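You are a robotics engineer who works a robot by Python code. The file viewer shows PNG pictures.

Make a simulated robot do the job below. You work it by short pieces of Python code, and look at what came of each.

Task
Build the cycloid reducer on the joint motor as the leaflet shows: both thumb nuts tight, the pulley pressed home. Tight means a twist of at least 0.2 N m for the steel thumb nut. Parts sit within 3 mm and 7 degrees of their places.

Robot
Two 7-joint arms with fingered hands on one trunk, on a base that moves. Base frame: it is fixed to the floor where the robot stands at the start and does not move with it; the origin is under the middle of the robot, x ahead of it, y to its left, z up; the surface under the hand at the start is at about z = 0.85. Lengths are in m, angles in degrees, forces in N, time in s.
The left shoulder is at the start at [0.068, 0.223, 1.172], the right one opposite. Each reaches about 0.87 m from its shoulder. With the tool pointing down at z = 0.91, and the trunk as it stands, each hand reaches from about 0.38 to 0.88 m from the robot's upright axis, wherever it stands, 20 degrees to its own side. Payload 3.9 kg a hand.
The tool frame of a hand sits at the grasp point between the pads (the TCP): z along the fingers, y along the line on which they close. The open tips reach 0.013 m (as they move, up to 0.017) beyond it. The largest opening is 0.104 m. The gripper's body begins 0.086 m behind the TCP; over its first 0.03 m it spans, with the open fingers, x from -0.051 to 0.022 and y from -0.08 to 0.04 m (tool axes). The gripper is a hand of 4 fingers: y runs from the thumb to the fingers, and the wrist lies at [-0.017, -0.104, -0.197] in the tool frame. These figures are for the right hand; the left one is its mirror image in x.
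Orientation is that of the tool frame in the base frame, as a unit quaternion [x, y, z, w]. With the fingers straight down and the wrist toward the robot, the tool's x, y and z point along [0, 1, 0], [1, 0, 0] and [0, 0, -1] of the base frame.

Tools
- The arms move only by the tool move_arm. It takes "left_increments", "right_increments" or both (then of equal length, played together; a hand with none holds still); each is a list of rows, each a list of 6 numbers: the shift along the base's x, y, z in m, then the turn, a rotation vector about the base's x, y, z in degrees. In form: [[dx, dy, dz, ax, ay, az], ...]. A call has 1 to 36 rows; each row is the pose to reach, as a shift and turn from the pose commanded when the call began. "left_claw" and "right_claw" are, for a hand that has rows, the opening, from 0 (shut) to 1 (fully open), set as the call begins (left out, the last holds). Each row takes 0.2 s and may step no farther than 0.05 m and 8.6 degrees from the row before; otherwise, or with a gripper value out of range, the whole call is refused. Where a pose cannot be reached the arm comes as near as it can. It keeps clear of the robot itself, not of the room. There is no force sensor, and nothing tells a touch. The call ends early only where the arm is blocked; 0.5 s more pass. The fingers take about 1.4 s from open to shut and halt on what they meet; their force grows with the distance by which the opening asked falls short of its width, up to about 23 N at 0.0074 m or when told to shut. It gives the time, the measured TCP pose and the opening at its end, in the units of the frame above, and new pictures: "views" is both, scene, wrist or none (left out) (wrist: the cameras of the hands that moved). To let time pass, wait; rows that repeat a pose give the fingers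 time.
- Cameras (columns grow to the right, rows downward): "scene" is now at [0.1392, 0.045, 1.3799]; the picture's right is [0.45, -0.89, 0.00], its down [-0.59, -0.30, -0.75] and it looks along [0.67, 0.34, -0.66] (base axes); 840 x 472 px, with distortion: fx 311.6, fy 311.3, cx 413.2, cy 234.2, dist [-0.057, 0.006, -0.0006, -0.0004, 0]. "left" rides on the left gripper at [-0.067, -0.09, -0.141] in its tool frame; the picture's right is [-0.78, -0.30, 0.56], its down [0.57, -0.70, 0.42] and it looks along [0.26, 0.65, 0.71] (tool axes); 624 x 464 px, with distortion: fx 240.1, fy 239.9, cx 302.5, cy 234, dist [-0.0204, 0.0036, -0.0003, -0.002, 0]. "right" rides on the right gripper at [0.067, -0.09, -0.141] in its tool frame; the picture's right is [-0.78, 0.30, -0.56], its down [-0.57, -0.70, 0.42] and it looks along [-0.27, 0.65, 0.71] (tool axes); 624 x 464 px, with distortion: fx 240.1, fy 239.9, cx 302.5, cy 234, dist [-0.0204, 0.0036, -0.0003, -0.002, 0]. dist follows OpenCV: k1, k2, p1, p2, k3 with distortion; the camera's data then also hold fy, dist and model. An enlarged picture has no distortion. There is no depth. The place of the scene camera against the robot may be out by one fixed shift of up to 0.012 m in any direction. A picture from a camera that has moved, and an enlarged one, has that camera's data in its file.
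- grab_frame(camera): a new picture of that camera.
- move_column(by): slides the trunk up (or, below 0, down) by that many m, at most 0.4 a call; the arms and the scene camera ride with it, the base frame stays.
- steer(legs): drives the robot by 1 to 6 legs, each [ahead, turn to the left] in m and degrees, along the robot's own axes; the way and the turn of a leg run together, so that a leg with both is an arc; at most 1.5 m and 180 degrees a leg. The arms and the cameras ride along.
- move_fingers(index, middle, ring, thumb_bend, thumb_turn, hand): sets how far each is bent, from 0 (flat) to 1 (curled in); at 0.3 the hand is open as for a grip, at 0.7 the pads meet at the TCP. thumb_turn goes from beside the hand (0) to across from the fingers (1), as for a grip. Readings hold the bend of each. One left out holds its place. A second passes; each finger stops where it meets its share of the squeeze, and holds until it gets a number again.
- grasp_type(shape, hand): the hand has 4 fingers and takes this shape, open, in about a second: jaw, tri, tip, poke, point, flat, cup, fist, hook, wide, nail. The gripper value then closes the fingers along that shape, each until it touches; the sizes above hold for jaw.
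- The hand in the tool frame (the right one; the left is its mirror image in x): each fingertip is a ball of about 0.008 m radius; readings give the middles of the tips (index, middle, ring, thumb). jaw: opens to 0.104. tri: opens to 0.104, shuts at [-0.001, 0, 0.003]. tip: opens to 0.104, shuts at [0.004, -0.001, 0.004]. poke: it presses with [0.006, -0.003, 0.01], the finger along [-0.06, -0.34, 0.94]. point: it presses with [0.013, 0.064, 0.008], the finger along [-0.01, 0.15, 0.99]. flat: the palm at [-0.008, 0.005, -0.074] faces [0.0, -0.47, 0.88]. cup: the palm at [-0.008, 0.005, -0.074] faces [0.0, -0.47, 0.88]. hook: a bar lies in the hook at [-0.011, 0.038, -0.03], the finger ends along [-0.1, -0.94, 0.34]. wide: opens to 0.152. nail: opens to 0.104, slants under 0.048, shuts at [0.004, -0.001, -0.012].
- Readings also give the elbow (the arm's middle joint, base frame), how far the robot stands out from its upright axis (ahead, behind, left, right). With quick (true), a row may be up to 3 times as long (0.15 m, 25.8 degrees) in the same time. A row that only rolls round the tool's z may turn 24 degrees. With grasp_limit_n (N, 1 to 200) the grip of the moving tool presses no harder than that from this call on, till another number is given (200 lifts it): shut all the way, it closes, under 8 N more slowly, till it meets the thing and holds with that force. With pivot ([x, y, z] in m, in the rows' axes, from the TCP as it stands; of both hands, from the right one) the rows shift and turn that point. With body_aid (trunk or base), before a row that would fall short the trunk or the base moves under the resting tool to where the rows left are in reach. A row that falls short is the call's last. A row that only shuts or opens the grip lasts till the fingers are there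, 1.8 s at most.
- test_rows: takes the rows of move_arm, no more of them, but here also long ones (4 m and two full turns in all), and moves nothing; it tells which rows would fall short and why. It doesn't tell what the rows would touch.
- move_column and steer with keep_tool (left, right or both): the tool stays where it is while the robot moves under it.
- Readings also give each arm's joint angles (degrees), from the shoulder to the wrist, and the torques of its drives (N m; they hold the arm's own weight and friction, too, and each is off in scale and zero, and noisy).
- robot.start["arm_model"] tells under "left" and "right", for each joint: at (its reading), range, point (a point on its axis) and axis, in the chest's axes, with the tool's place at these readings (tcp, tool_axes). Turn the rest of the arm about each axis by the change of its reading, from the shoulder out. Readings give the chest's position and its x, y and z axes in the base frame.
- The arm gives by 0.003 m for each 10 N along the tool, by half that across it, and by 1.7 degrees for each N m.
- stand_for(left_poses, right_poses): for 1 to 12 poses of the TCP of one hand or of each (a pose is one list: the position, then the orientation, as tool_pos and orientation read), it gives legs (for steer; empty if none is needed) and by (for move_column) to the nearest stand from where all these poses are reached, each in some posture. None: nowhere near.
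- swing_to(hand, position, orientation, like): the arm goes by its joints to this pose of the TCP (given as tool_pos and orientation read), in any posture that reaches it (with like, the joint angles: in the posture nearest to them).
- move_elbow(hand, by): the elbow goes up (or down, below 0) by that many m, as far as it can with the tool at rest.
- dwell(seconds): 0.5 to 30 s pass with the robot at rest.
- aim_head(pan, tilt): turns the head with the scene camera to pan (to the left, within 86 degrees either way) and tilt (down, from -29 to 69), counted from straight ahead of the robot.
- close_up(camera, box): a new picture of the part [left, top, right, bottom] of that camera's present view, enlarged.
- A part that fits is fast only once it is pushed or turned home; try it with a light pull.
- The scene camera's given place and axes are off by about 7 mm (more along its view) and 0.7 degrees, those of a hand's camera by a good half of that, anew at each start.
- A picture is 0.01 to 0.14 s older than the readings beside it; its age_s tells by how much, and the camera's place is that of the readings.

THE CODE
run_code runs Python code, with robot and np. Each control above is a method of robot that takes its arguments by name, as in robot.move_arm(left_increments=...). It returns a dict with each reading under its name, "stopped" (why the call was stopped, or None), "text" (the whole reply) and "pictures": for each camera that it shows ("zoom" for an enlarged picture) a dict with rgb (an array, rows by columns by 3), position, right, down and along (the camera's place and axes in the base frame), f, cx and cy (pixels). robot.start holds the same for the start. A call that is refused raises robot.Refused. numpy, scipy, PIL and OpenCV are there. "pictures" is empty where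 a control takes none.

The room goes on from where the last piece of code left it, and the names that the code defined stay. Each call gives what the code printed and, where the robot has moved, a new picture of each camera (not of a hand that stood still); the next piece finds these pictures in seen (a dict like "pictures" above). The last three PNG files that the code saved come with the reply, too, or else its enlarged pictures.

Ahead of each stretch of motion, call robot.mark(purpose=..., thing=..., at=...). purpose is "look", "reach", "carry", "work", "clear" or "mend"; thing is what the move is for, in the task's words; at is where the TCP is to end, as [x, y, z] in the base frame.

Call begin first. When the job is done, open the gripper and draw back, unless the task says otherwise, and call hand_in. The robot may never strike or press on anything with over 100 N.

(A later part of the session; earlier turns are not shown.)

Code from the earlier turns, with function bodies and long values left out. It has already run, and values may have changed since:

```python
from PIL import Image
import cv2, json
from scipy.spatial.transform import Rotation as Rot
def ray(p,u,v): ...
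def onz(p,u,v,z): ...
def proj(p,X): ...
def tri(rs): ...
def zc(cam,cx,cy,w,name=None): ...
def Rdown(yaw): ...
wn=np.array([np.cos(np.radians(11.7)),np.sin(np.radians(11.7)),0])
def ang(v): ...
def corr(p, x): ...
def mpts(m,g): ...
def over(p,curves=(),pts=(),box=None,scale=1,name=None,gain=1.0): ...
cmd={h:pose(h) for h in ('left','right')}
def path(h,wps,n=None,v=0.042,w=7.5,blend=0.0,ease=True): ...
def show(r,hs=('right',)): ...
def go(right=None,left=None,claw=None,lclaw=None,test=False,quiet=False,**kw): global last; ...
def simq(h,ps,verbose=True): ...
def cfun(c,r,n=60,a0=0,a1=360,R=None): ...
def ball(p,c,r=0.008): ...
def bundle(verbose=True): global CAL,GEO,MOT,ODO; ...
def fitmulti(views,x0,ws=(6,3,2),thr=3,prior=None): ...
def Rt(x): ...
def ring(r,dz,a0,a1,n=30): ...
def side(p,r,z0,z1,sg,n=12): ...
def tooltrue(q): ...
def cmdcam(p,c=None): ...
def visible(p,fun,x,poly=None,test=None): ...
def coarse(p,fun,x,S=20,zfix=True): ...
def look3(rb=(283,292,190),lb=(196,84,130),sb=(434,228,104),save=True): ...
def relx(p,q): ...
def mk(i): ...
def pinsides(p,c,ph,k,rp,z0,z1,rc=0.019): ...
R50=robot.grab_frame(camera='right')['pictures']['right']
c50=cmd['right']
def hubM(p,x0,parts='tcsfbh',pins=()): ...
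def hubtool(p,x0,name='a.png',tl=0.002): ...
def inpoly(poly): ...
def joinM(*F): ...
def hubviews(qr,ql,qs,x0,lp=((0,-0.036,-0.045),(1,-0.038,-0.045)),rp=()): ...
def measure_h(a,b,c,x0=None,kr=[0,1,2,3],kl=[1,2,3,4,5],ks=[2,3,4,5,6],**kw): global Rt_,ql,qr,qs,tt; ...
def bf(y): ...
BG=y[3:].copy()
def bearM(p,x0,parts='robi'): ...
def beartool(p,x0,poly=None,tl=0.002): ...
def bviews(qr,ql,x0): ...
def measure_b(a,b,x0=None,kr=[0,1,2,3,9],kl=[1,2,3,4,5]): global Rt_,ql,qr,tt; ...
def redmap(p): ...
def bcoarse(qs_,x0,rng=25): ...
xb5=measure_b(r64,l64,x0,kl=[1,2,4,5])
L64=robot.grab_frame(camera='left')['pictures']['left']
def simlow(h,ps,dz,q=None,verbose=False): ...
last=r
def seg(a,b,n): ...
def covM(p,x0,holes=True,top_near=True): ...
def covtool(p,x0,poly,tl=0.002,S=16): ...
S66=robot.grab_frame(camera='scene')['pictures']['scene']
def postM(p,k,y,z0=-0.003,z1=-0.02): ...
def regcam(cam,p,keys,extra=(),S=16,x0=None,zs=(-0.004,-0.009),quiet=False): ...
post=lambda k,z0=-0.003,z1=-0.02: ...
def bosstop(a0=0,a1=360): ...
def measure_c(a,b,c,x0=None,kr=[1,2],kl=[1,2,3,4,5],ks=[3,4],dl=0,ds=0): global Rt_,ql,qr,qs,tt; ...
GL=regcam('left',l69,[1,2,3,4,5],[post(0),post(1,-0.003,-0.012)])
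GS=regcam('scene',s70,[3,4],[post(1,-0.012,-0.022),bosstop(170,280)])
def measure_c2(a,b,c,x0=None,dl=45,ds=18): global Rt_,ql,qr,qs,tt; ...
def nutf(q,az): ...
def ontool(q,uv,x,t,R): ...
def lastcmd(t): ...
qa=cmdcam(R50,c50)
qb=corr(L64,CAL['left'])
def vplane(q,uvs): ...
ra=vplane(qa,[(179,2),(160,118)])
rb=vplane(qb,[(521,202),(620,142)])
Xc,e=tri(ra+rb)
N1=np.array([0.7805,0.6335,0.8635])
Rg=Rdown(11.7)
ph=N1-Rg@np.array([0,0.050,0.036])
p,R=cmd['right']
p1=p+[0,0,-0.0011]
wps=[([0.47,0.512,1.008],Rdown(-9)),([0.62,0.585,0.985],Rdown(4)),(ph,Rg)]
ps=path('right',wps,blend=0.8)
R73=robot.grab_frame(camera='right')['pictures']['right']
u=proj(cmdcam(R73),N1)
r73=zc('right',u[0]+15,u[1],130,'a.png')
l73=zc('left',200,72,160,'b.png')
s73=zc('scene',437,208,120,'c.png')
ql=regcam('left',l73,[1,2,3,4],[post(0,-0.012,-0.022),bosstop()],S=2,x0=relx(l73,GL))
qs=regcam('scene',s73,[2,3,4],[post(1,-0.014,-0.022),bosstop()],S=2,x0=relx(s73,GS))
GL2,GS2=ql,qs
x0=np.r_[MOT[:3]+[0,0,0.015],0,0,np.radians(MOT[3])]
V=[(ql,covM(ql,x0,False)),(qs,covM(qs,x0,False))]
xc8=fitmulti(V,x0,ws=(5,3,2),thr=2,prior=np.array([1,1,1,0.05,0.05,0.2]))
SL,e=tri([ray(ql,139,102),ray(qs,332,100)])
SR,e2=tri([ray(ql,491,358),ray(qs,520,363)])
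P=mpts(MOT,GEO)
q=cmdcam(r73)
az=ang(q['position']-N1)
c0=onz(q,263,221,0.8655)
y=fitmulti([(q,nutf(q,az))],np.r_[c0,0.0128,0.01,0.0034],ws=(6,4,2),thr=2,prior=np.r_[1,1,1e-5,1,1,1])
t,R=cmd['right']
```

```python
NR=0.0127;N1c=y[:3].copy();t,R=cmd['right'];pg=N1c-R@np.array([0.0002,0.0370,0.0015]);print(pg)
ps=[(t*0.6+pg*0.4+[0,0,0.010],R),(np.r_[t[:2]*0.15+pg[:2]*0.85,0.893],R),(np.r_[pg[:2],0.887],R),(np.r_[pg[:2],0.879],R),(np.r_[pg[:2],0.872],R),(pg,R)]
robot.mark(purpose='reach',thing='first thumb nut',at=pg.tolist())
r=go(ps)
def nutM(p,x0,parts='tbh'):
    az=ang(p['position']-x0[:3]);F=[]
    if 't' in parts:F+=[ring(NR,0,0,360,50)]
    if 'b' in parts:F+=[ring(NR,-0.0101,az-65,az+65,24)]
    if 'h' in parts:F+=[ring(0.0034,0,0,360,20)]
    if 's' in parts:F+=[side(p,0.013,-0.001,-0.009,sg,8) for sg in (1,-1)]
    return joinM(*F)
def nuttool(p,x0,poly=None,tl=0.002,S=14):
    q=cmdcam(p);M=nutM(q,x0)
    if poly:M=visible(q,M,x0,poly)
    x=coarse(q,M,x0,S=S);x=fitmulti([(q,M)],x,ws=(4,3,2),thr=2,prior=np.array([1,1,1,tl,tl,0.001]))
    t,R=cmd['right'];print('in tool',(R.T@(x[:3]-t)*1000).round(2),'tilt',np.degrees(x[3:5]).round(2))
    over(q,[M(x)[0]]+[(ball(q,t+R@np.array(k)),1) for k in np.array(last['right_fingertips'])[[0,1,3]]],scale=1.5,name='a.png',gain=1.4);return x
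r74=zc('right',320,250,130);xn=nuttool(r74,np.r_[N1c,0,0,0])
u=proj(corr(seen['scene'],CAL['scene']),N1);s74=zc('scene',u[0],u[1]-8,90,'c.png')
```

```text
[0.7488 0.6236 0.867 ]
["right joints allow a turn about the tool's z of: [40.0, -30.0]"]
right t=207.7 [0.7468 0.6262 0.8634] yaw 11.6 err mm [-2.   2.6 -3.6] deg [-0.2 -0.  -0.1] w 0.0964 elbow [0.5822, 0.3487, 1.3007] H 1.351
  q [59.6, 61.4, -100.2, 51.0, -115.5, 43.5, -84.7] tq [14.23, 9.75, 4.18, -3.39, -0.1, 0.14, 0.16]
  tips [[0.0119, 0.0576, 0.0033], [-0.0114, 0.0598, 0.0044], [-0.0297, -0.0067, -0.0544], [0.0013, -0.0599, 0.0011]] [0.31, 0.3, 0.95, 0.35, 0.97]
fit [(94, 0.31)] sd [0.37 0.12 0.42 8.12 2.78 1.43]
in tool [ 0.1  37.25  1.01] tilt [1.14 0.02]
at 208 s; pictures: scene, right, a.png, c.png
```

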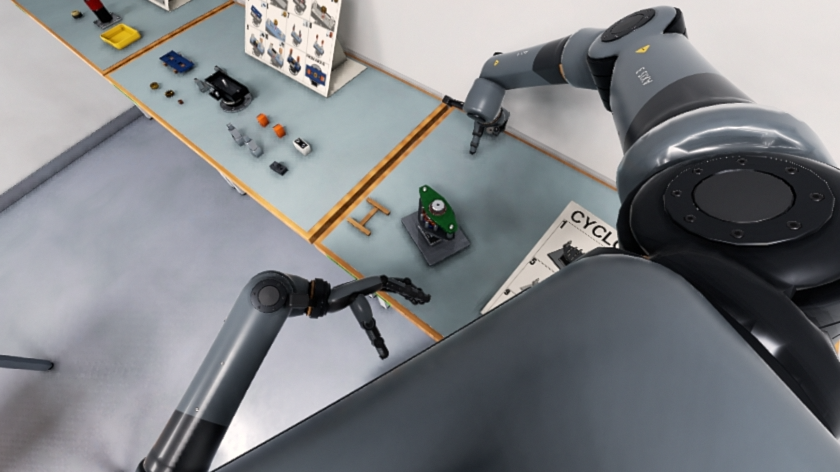

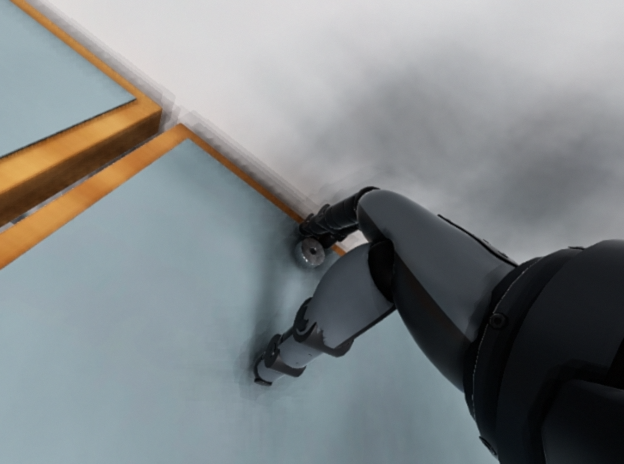

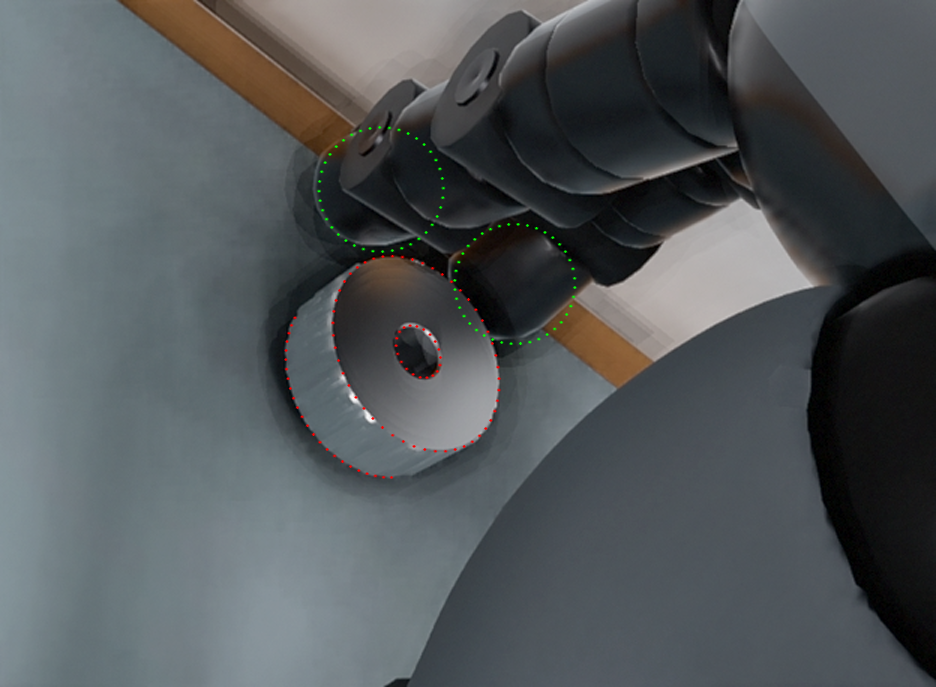

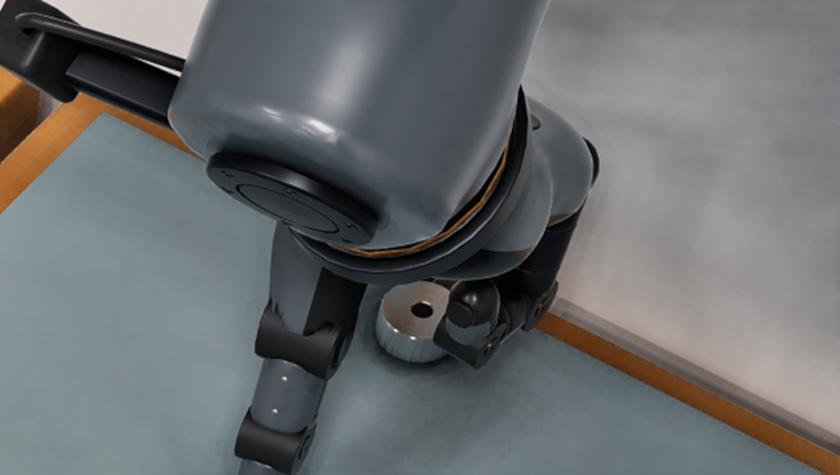

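```python
p,R=cmd['right']
robot.mark(purpose='reach',thing='first thumb nut',at=p.tolist())
r=go([(p,R)],claw=0.0,grasp_limit_n=6)
r75=zc('right',300,270,170,'a.png');s75=zc('scene',u[0],u[1]-3,90,'c.png')
```

```text
["right joints allow a turn about the tool's z of: [40.0, -30.0]"]
right t=213.6 [0.7465 0.626  0.8634] yaw 11.6 err mm [-2.3  2.4 -3.6] deg [-0.2 -0.  -0.1] w 0.0245 elbow [0.5822, 0.3487, 1.3007] H 1.3509
  q [59.7, 61.4, -100.2, 51.1, -115.6, 43.5, -84.6] tq [14.26, 9.96, 4.58, -4.05, -0.06, 0.2, 0.05]
  tips [[0.0115, 0.0547, 0.0041], [-0.0106, 0.0046, 0.0038], [-0.0297, -0.0067, -0.0544], [0.0003, -0.0102, 0.0028]] [0.33, 0.71, 0.95, 0.7, 1.0]
at 214 s; pictures: scene, right, a.png, c.png
```

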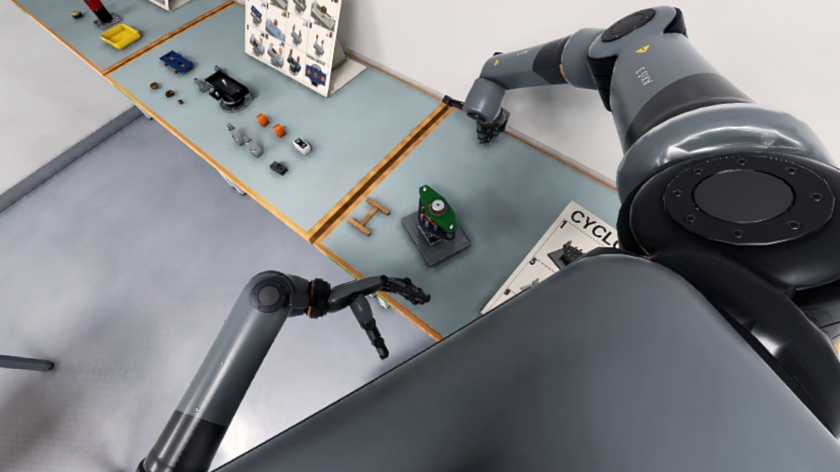

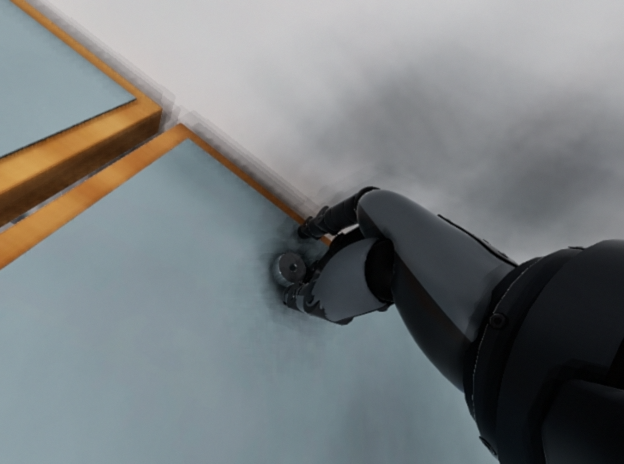

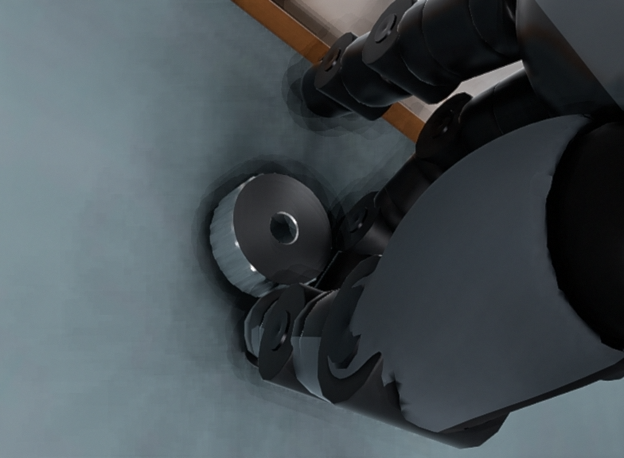

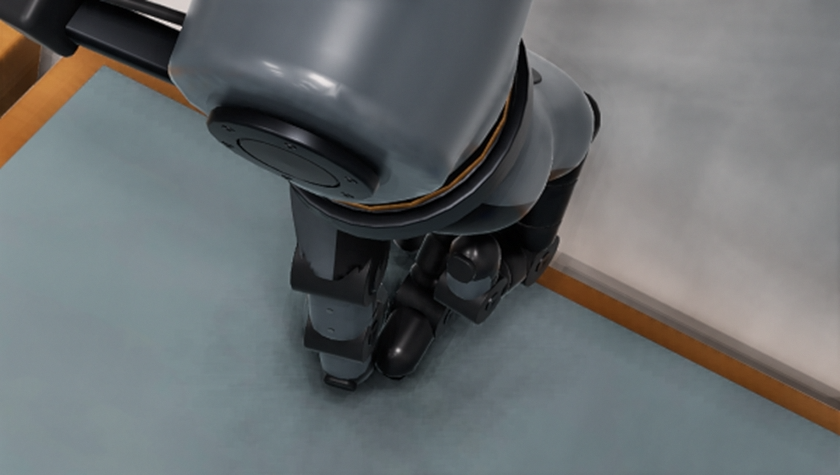

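```python
q=cmdcam(r75);c0=onz(q,284,228,0.8660);xn=nuttool(r75,np.r_[c0,0,0,0],[(150,100),(340,150),(335,260),(300,282),(240,295),(150,300)],S=5)
print(xn[:3],'moved',(xn[:3]-N1c)*1000,'to edge',38+wn@(N1c-xn[:3])*1000)
```

```text
fit [(80, 0.32)] sd [0.46 0.14 0.67 3.1  9.21 1.43]
in tool [11.3   9.07  0.93] tilt [0.03 0.8 ]
[0.7554 0.6365 0.8661] moved [-29.6026   5.2012   0.5664] to edge 65.93278348824745
at 214 s; pictures: a.png
```

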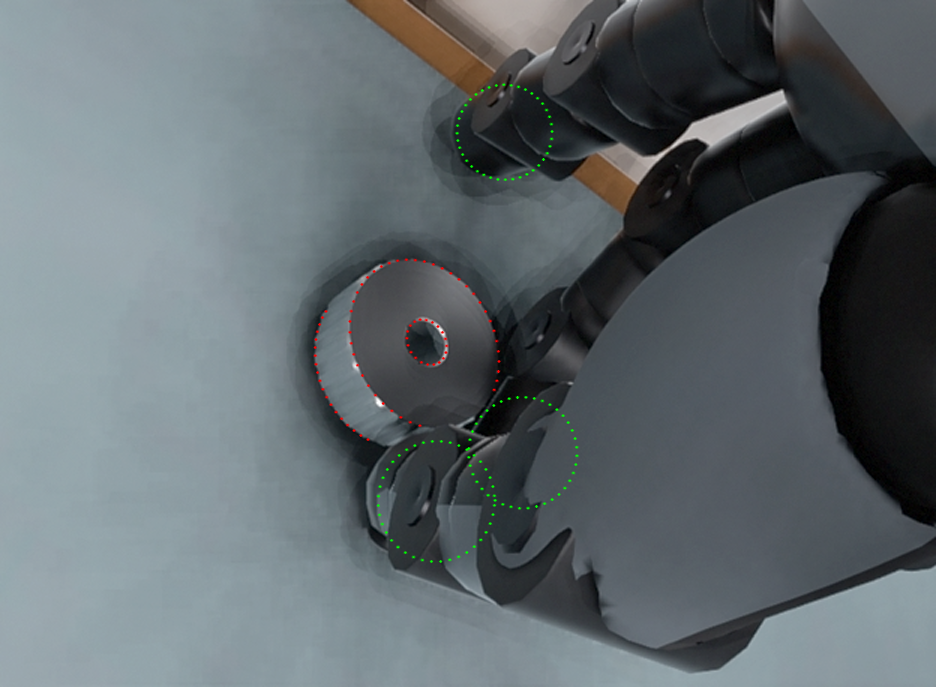

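```python
p,R=cmd['right'];pg=p+R@np.array([0.0119,0.0078,0.0])
robot.mark(purpose='mend',thing='first thumb nut',at=pg.tolist())
r=go([(p,R)],claw=0.045/0.104,grasp_limit_n=10)
r=go([(p+R@np.array(d),R) for d in ([0.002,0.003,0],[0.007,0.0068,0],[0.0119,0.0078,0])])
r76=zc('right',300,270,170);xn=nuttool(r76,xn,[(150,100),(400,150),(385,260),(340,310),(240,330),(150,330)],S=12)
```

```text
["right joints allow a turn about the tool's z of: [40.0, -30.0]"]
right t=215.2 [0.7466 0.6259 0.8635] yaw 11.6 err mm [-2.2  2.3 -3.5] deg [-0.2 -0.  -0.1] w 0.0442 elbow [0.5822, 0.3487, 1.3007] H 1.3509
  q [59.6, 61.4, -100.2, 51.0, -115.6, 43.5, -84.6] tq [14.22, 10.18, 4.18, -4.22, 0.05, 0.14, 0.07]
  tips [[0.0098, 0.0305, 0.0033], [-0.0106, 0.0303, 0.003], [-0.0297, -0.0067, -0.0544], [0.0006, -0.0314, 0.0031]] [0.53, 0.53, 0.95, 0.54, 1.0]
["right joints allow a turn about the tool's z of: [30.0, -30.0]"]
right t=216.3 [0.7525 0.6382 0.8639] yaw 11.6 err mm [-1.6  1.4 -3.1] deg [-0.2 -0.1 -0.1] w 0.0441 elbow [0.5781, 0.3583, 1.2906] H 1.3509
  q [59.1, 58.9, -98.9, 45.8, -113.2, 43.0, -88.7] tq [15.05, 10.63, 3.91, -3.8, -0.07, 0.16, 0.15]
  tips [[0.0098, 0.0305, 0.0033], [-0.0106, 0.0303, 0.003], [-0.0297, -0.0067, -0.0544], [0.0006, -0.0314, 0.0031]] [0.53, 0.53, 0.95, 0.54, 1.0]
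fit [(63, 0.39)] sd [0.53 0.19 0.74 3.91 2.81 1.43]
in tool [2.07 2.81 1.58] tilt [0.09 0.79]
at 216 s; pictures: scene, right, a.png
```

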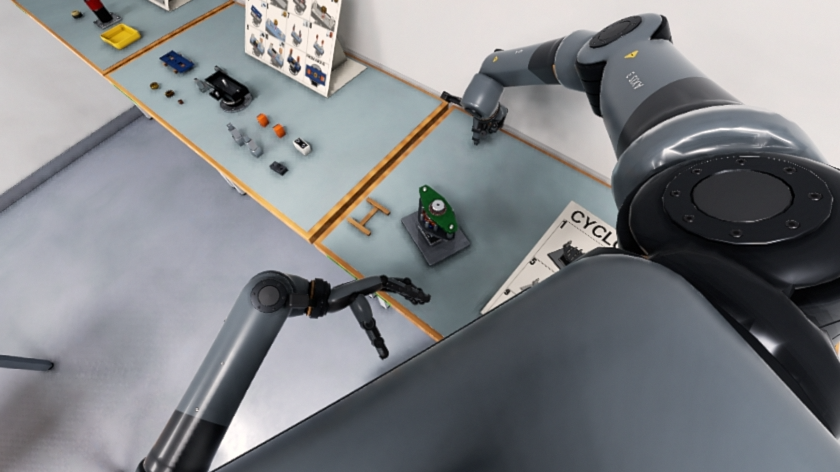

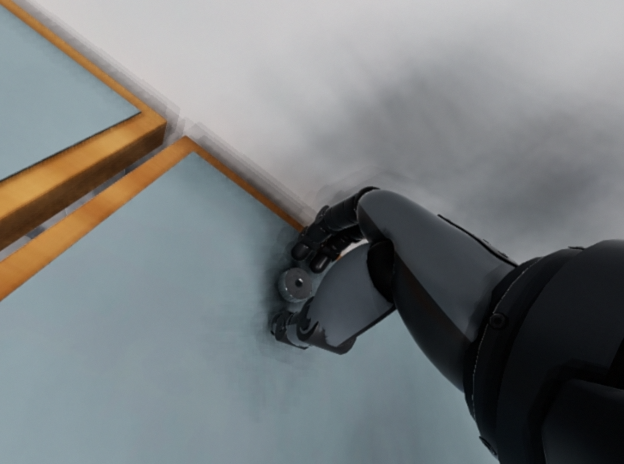

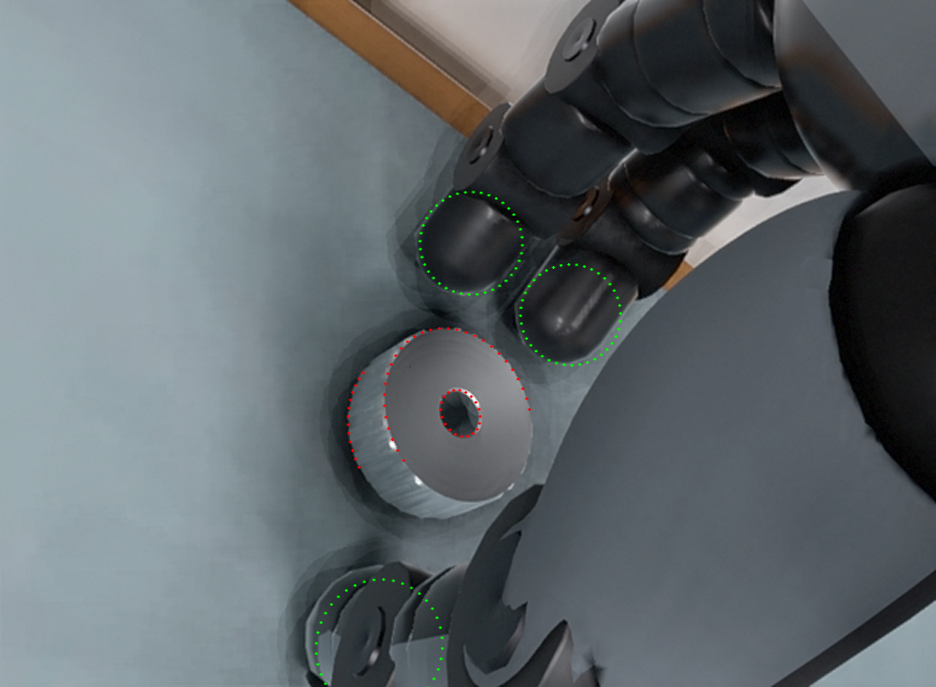

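```python
p,R=cmd['right'];pg=p+R@np.array([0.0027,0.0016,0.0008])
robot.mark(purpose='reach',thing='first thumb nut',at=pg.tolist())
r=go([(pg,R),(pg,R),(pg,R)],claw=0.0,grasp_limit_n=7)
if r['right_grip_width']>0.022: r=go([(pg,R)],claw=0.0)
NP=[(150,100),(330,215),(385,240),(385,260),(345,310),(300,315),(240,335),(150,330)]
robot.mark(purpose='carry',thing='first thumb nut',at=(pg+[-0.004,-0.001,0.016]).tolist())
r=go([(pg+np.array([-0.25*z,-0.05*z,z]),R) for z in (0.003,0.009,0.016)])
r77=zc('right',300,270,170);xn=nuttool(r77,np.r_[cmd['right'][0]+R@np.array([-0.001,-0.001,0.001]),0,0,0],NP,tl=0.1,S=12)
```

```text
["right joints allow a turn about the tool's z of: [30.0, -30.0]"]
right t=217.4 [0.7525 0.6415 0.863 ] yaw 11.6 err mm [-2.6  1.7 -3.2] deg [-0.2 -0.1 -0.1] w 0.0199 elbow [0.5749, 0.361, 1.2901] H 1.351
  q [59.1, 58.3, -98.7, 44.8, -112.9, 43.0, -89.3] tq [15.03, 10.42, 4.42, -3.66, 0.01, 0.13, 0.08]
  tips [[0.0081, 0.0188, 0.0028], [-0.0111, 0.0168, 0.0042], [-0.0297, -0.0067, -0.0544], [0.0004, -0.0188, 0.0032]] [0.62, 0.62, 0.95, 0.62, 1.0]
["right joints allow a turn about the tool's z of: [40.0, -30.0]"]
right t=218.5 [0.7481 0.6402 0.8789] yaw 11.6 err mm [-3.   1.2 -3.3] deg [-0.1 -0.2 -0.1] w 0.019 elbow [0.5821, 0.3545, 1.3052] H 1.3509
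  q [60.9, 60.9, -99.2, 49.3, -113.9, 44.8, -87.5] tq [14.98, 9.68, 4.74, -4.02, 0.09, 0.17, 0.08]
  tips [[0.0082, 0.0167, 0.004], [-0.0111, 0.0168, 0.0042], [-0.0301, -0.0074, -0.0599], [0.0003, -0.0179, 0.0028]] [0.63, 0.63, 0.99, 0.63, 1.0]
fit [(61, 0.21)] sd [ 0.56  0.24  0.83 13.61 16.75  1.43]
in tool [-1.7   3.02  3.84] tilt [5.28 1.45]
at 218 s; pictures: scene, right, a.png
```

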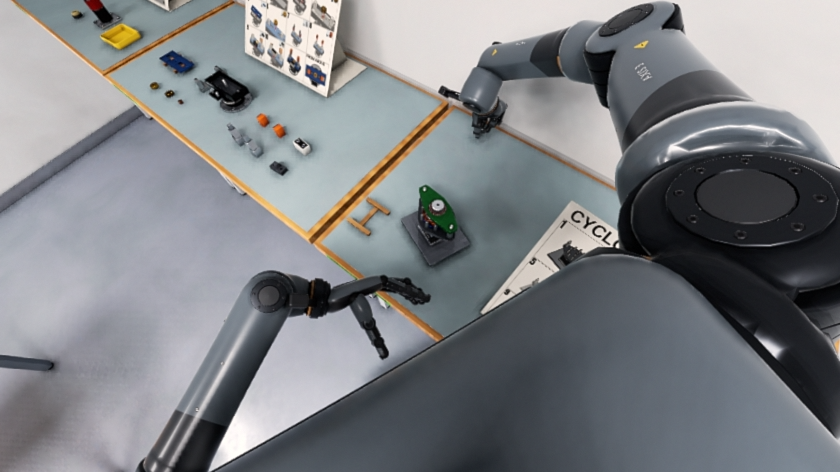

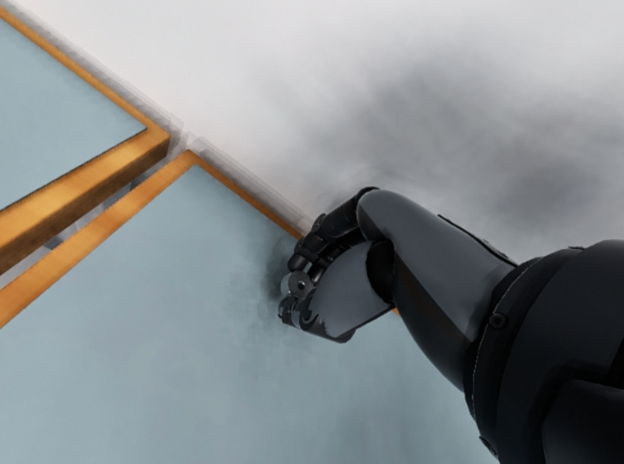

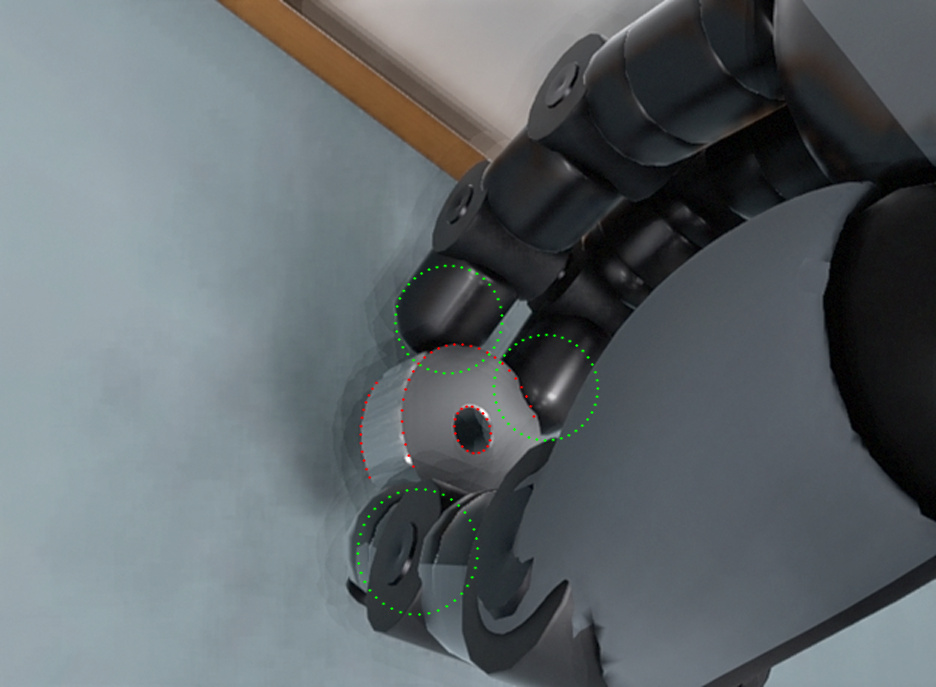

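```python
r=robot.dwell(seconds=0.5);last=r;show(r)
r78=zc('right',300,280,104);xn2=nuttool(r78,xn,[(100,50),(330,150),(370,200),(400,300),(370,330),(280,310),(100,330)],tl=0.1,S=4)
X=xn2[:3];u=proj(corr(seen['scene'],CAL['scene']),X);s78=zc('scene',u[0],u[1]-3,60);over(s78,name='c.png',gain=1.8)
u=proj(dict(ql,f=240.1,cx=302.5,cy=234),X);l78=zc('left',u[0],u[1],50);over(l78,name='b.png',gain=1.6,scale=1.5)
```

```text
right t=219.0 [0.7469 0.6413 0.8796] yaw 11.6 err mm [-4.2  2.3 -2.6] deg [-0.2 -0.  -0.1] w 0.019 elbow [0.5822, 0.3559, 1.3032] H 1.3509
  q [61.0, 60.9, -99.1, 49.4, -113.8, 44.9, -87.7] tq [15.19, 10.54, 4.71, -4.27, -0.07, 0.1, 0.12]
  tips [[0.0082, 0.0167, 0.004], [-0.0111, 0.0168, 0.0042], [-0.0306, -0.0063, -0.0623], [0.0003, -0.0179, 0.0028]] [0.63, 0.63, 1.0, 0.63, 1.0]
fit [(65, 0.4)] sd [ 0.46  0.18  0.68  9.84 11.92  1.43]
in tool [-1.54  2.57  3.15] tilt [4.76 1.21]
at 219 s; pictures: scene, a.png, c.png, b.png
```

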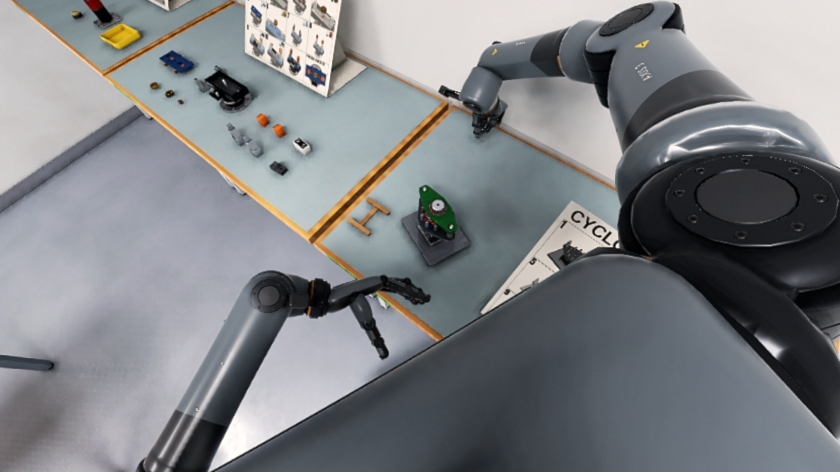

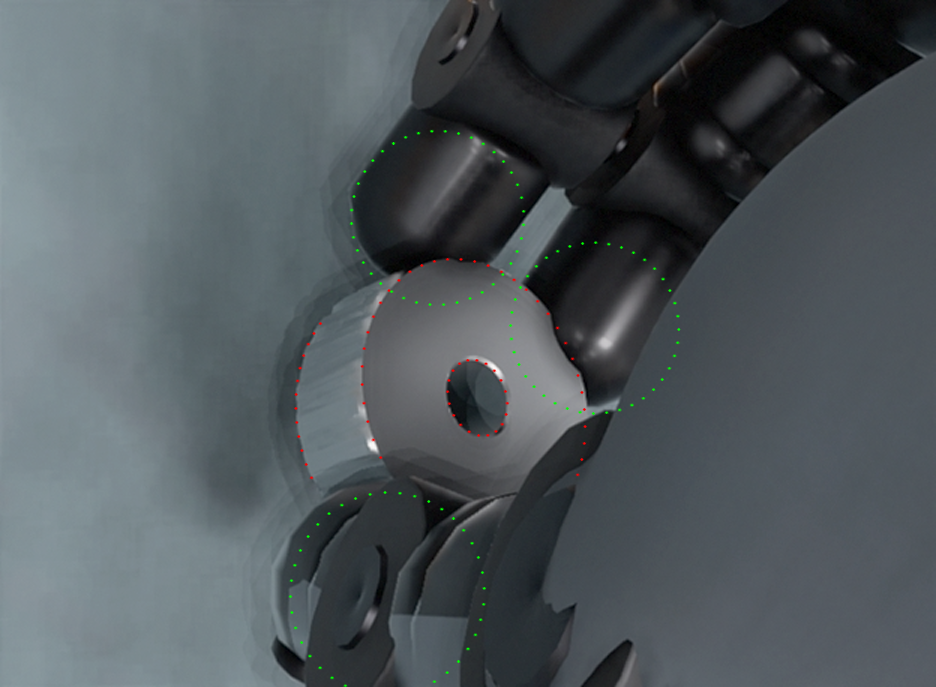

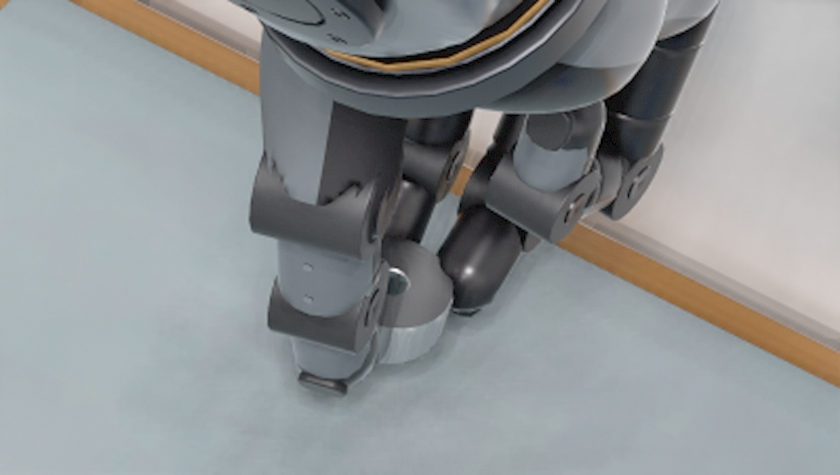

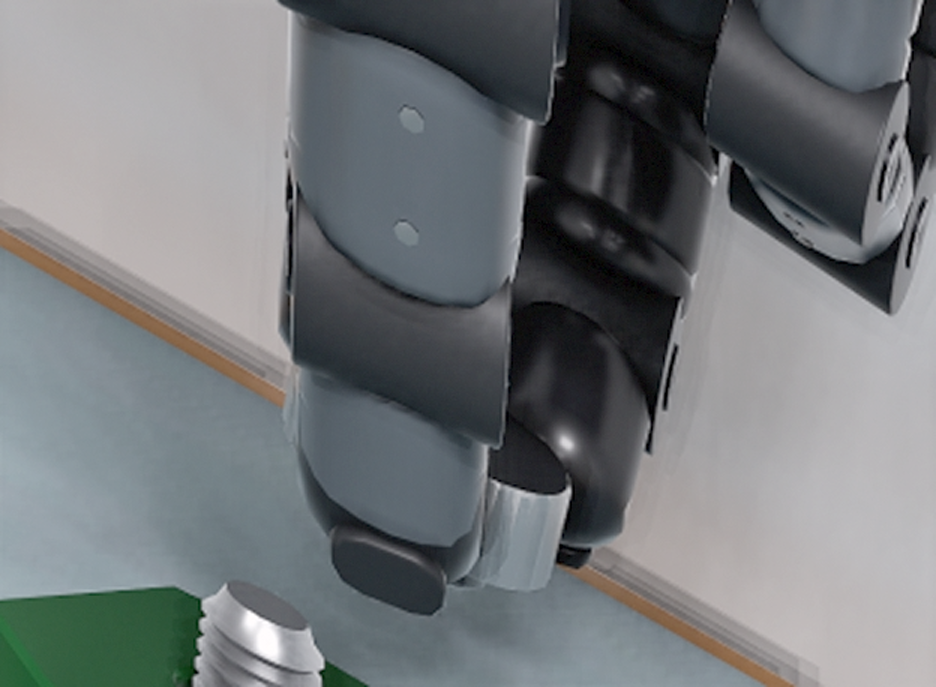

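```python
p,R=cmd['right'];ndt=np.array([-0.0014,0.0024,0.003]);nax=R.T@Rt(np.r_[0,0,0,np.radians([4.0,1.0])])[:,2]
def leveled(yaw,ax):
    R=Rdown(yaw);a=R@ax;v=np.cross(a,[0,0,1.]);return Rot.from_rotvec(v/np.linalg.norm(v)*np.arcsin(np.linalg.norm(v))).as_matrix()@R
P=mpts(MOT,GEO);SLt=P['sL']+[-0.0002,0.0001,-0.0003];SRt=P['sR']+[0,0,-0.0004];NH=0.0145
Rp=leveled(-12,nax);pt=SLt+[0,0,0.004+NH]-Rp@ndt+np.array([0.003,-0.0014,0.003]);print(pt)
wps=[(p+[-0.03,-0.008,0.05],Rdown(9)),([0.58,0.585,1.005],leveled(-3,nax)),(np.r_[pt[:2],1.012],Rp),(pt,Rp)]
ps=path('right',wps,v=0.028,w=6.5,blend=1.0);q_,c=simq('right',ps,False);print(len(ps),q_,c);print(np.array([a for a,b in ps[-6:]]))
robot.mark(purpose='carry',thing='first thumb nut',at=pt.tolist())
r=go(ps)
ul=proj(dict(ql,f=240.1,cx=302.5,cy=234),SLt);us=proj(corr(seen['scene'],CAL['scene']),SLt);print(ul,us)
r79,l79,s79=look3(rb=(300,300,170),lb=(200,72,160),sb=(433,202,120))
```

```text
[0.4507 0.5544 0.9922]
17 [  77.5902   61.4221  -97.7022  101.9284 -109.5559   95.056   -31.652 ] 0.04866046701770624
[[0.5235 0.5716 1.0081]
 [0.4974 0.5654 1.0095]
 [0.4713 0.5593 1.0109]
 [0.452  0.5547 1.0049]
 [0.4507 0.5544 0.9935]
 [0.4507 0.5544 0.9922]]
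["right joints allow a turn about the tool's z of: [230.0, -110.0]"]
right t=222.9 [0.4487 0.5546 0.9902] yaw -12.0 err mm [-2.   0.2 -2. ] deg [ 0.1 -0.1 -0. ] w 0.0179 elbow [0.5664, 0.3876, 1.3668] H 1.3479
  q [78.2, 61.2, -98.3, 101.9, -109.1, 94.8, -31.5] tq [13.0, 5.91, 6.73, 0.11, 0.3, 0.61, 0.13]
  tips [[0.0082, 0.0167, 0.004], [-0.0111, 0.0168, 0.0042], [-0.0304, -0.0037, -0.0638], [0.0007, -0.0177, 0.0029]] [0.63, 0.63, 1.0, 0.64, 1.0]
[153.0829  35.8054] [424.5851 188.0178]
at 223 s; pictures: scene, right, a.png, b.png, c.png
```

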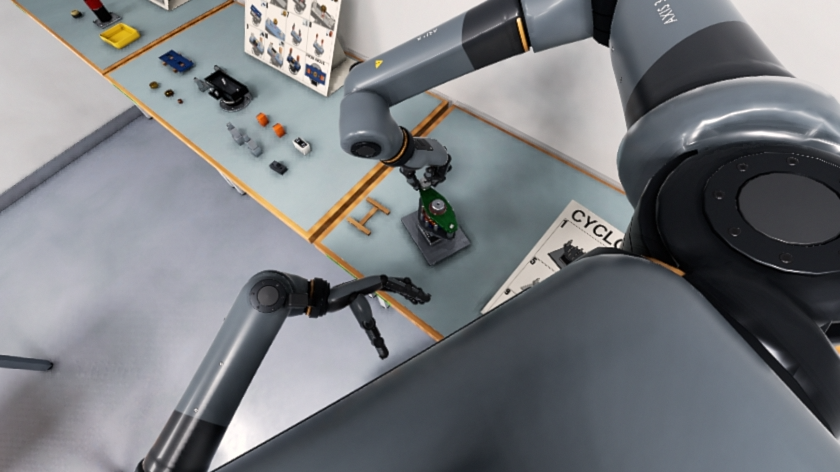

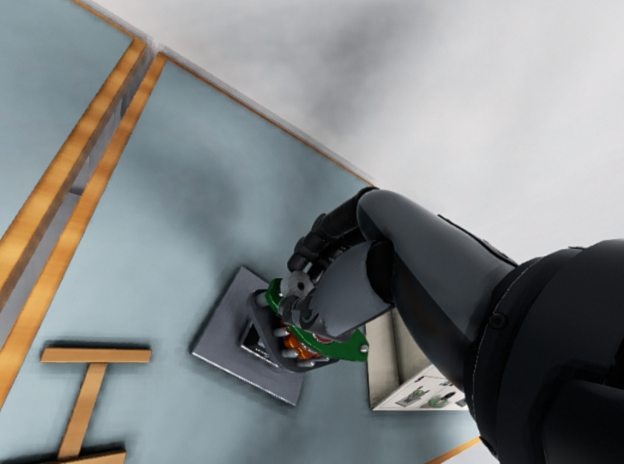

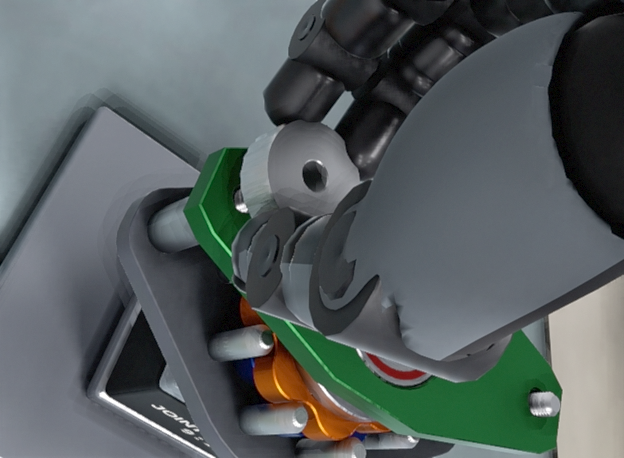

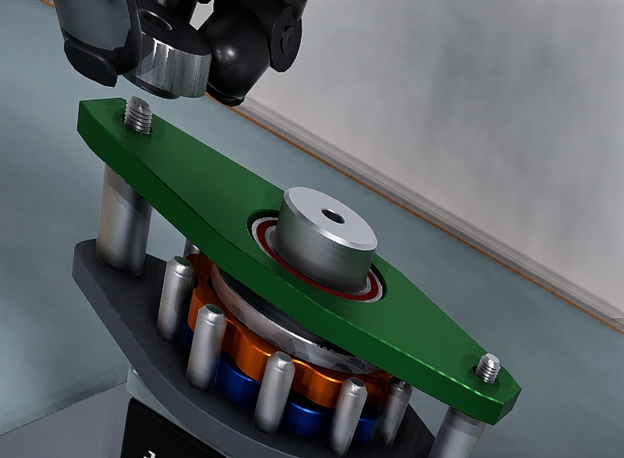

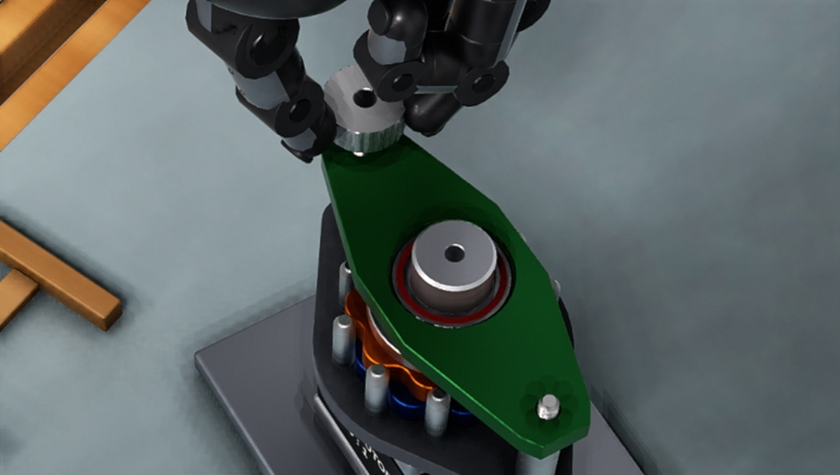

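```python
def covE(polys): 
    def f(q):
        M=covM(q,xc8,False);X,T=M(xc8);uv=proj(q,X);m=np.zeros(len(X),bool)
        for poly in polys:m|=inpoly(poly)(uv)
        return X[m],T[m]
    return f
# studs, from the clear views
def studM(q,k):
    def f(y):
        c=P['s'+'LR'[k]]+y[3*k:3*k+3];L=[side(q,y[6],-0.0015,-0.0045,sg,8)(np.r_[c,0,0]) for sg in (1,-1)]+[cfun(c,y[7],12,ang(q['position']-c)+100,ang(q['position']-c)+260)]
        return np.vstack([l[0] for l in L]),np.vstack([l[1] for l in L])
    return f
V=[(q,studM(q,k)) for q in (GL2,GS2) for k in (0,1)]
ys=fitmulti(V,np.r_[0,0,-0.0003,0,0,-0.0004,0.003,0.002],ws=(4,3,2),thr=2);print((ys*1000).round(2))
SLt=P['sL']+ys[:3];SRt=P['sR']+ys[3:6]
im=[over(q,[studM(q,k)(ys)[0]],box=np.r_[proj(q,P['s'+'LR'[k]])-[25,20],proj(q,P['s'+'LR'[k]])+[25,40]].round(),scale=6,gain=1.3) for q in (GL2,GS2) for k in (0,1)]
Image.fromarray(np.hstack([cv2.resize(i,(300,360)) for i in im])).save('d.png')
qr=regcam('right',r79,[1,2],[post(0,-0.018,-0.026),covE([[(150,150),(240,130),(235,290),(150,290)],[(330,370),(520,340),(600,400),(560,458),(330,458)]])],S=16)
ql=regcam('left',l79,[1,2,3,4],[post(0,-0.012,-0.022),bosstop()],S=2,x0=relx(l79,GL2));qs=regcam('scene',s79,[2,3,4],[post(1,-0.014,-0.022),bosstop()],S=12,x0=relx(GS2 if False else s73,GS2))
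tt,Rt_=tooltrue(qr);print('tool true - cmd',((tt-cmd['right'][0])*1000).round(1))
x0=np.r_[tt+Rt_@ndt,0,0,0];X,e=tri([ray(qr,315,175),ray(ql,154,20),ray(qs,365,97)]);print((X-x0[:3])*1000,np.array(e)*1000);x0[:3]=X
def nviews(qr,ql,qs,x0):
    ar,al,as_=[ang(q['position']-x0[:3]) for q in (qr,ql,qs)]
    return [(qr,joinM(ring(NR,0,ar-170,ar+30,36),ring(0.0034,0,0,360,20),ring(NR,-0.0101,ar-65,ar+10,14))),
      (ql,joinM(ring(NR,0,al+5,al+130,24),ring(0.0034,0,0,360,20),ring(NR,-0.0101,al+5,al+70,14),side(ql,0.0129,-0.001,-0.009,1,8))),
      (qs,joinM(ring(NR,0,as_-150,as_+45,36),ring(0.0034,0,as_-120,as_+120,16),ring(NR,-0.0101,as_-45,as_+65,18)))]
V=nviews(qr,ql,qs,x0);x=fitmulti(V,x0,ws=(5,3,2),thr=2,prior=np.array([1,1,1,0.05,0.05,0.001]));xn3=x
nb=x[:3]+Rt(x)@[0,0,-NH];print('top-stud',((x[:3]-SLt)*1000).round(2),'bottom-stud',((nb-SLt)*1000).round(2),'tilt',np.degrees(x[3:5]).round(2),'in tool',(Rt_.T@(x[:3]-tt)*1000).round(2))
for (q,M),nm,bx,sc in zip(V,('a.png','b.png','c.png'),([100,60,600,458],[40,0,300,200],[250,20,520,220]),(2,3.5,3.5)):
    over(q,[M(x)[0],(q['regX'],2),(ring(0.008,-NH,0,360,30)(x)[0],1)],box=bx,scale=sc,name=nm,gain=1.4)
```

```text
fit [(28, 0.16), (28, 0.23), (28, 0.17), (28, 0.26)] sd [0.16 0.09 0.25 0.15 0.07 0.2  0.04 0.16]
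[-0.55 -0.08 -0.73 -0.18  0.03 -0.43  2.99  2.41]
right shift [ 7. -3.] dx [-1.1  1.8  0.3  3.8  0.7  7.9] n 161 med 0.39
left shift [-1.  0.] dx [-0.5 -1.5  2.6 -0.3 -1.9  2.6] n 178 med 0.18
scene shift [ 0. -1.] dx [-0.2 -0.9  4.9 -1.5  1.2 -7.1] n 141 med 0.28
tool true - cmd [-2.7 -0.4 -2.6]
[-0.416   0.8929  0.7872] [0.4726 0.1921 0.3111]
fit [(68, 0.42), (65, 0.36), (70, 0.96)] sd [0.08 0.04 0.06 6.41 8.36 1.43]
top-stud [ 0.24 -0.9  20.45] bottom-stud [ 0.15 -0.76  5.95] tilt [0.57 0.35] in tool [-0.82  1.85  1.8 ]
at 223 s; pictures: a.png, b.png, c.png
```

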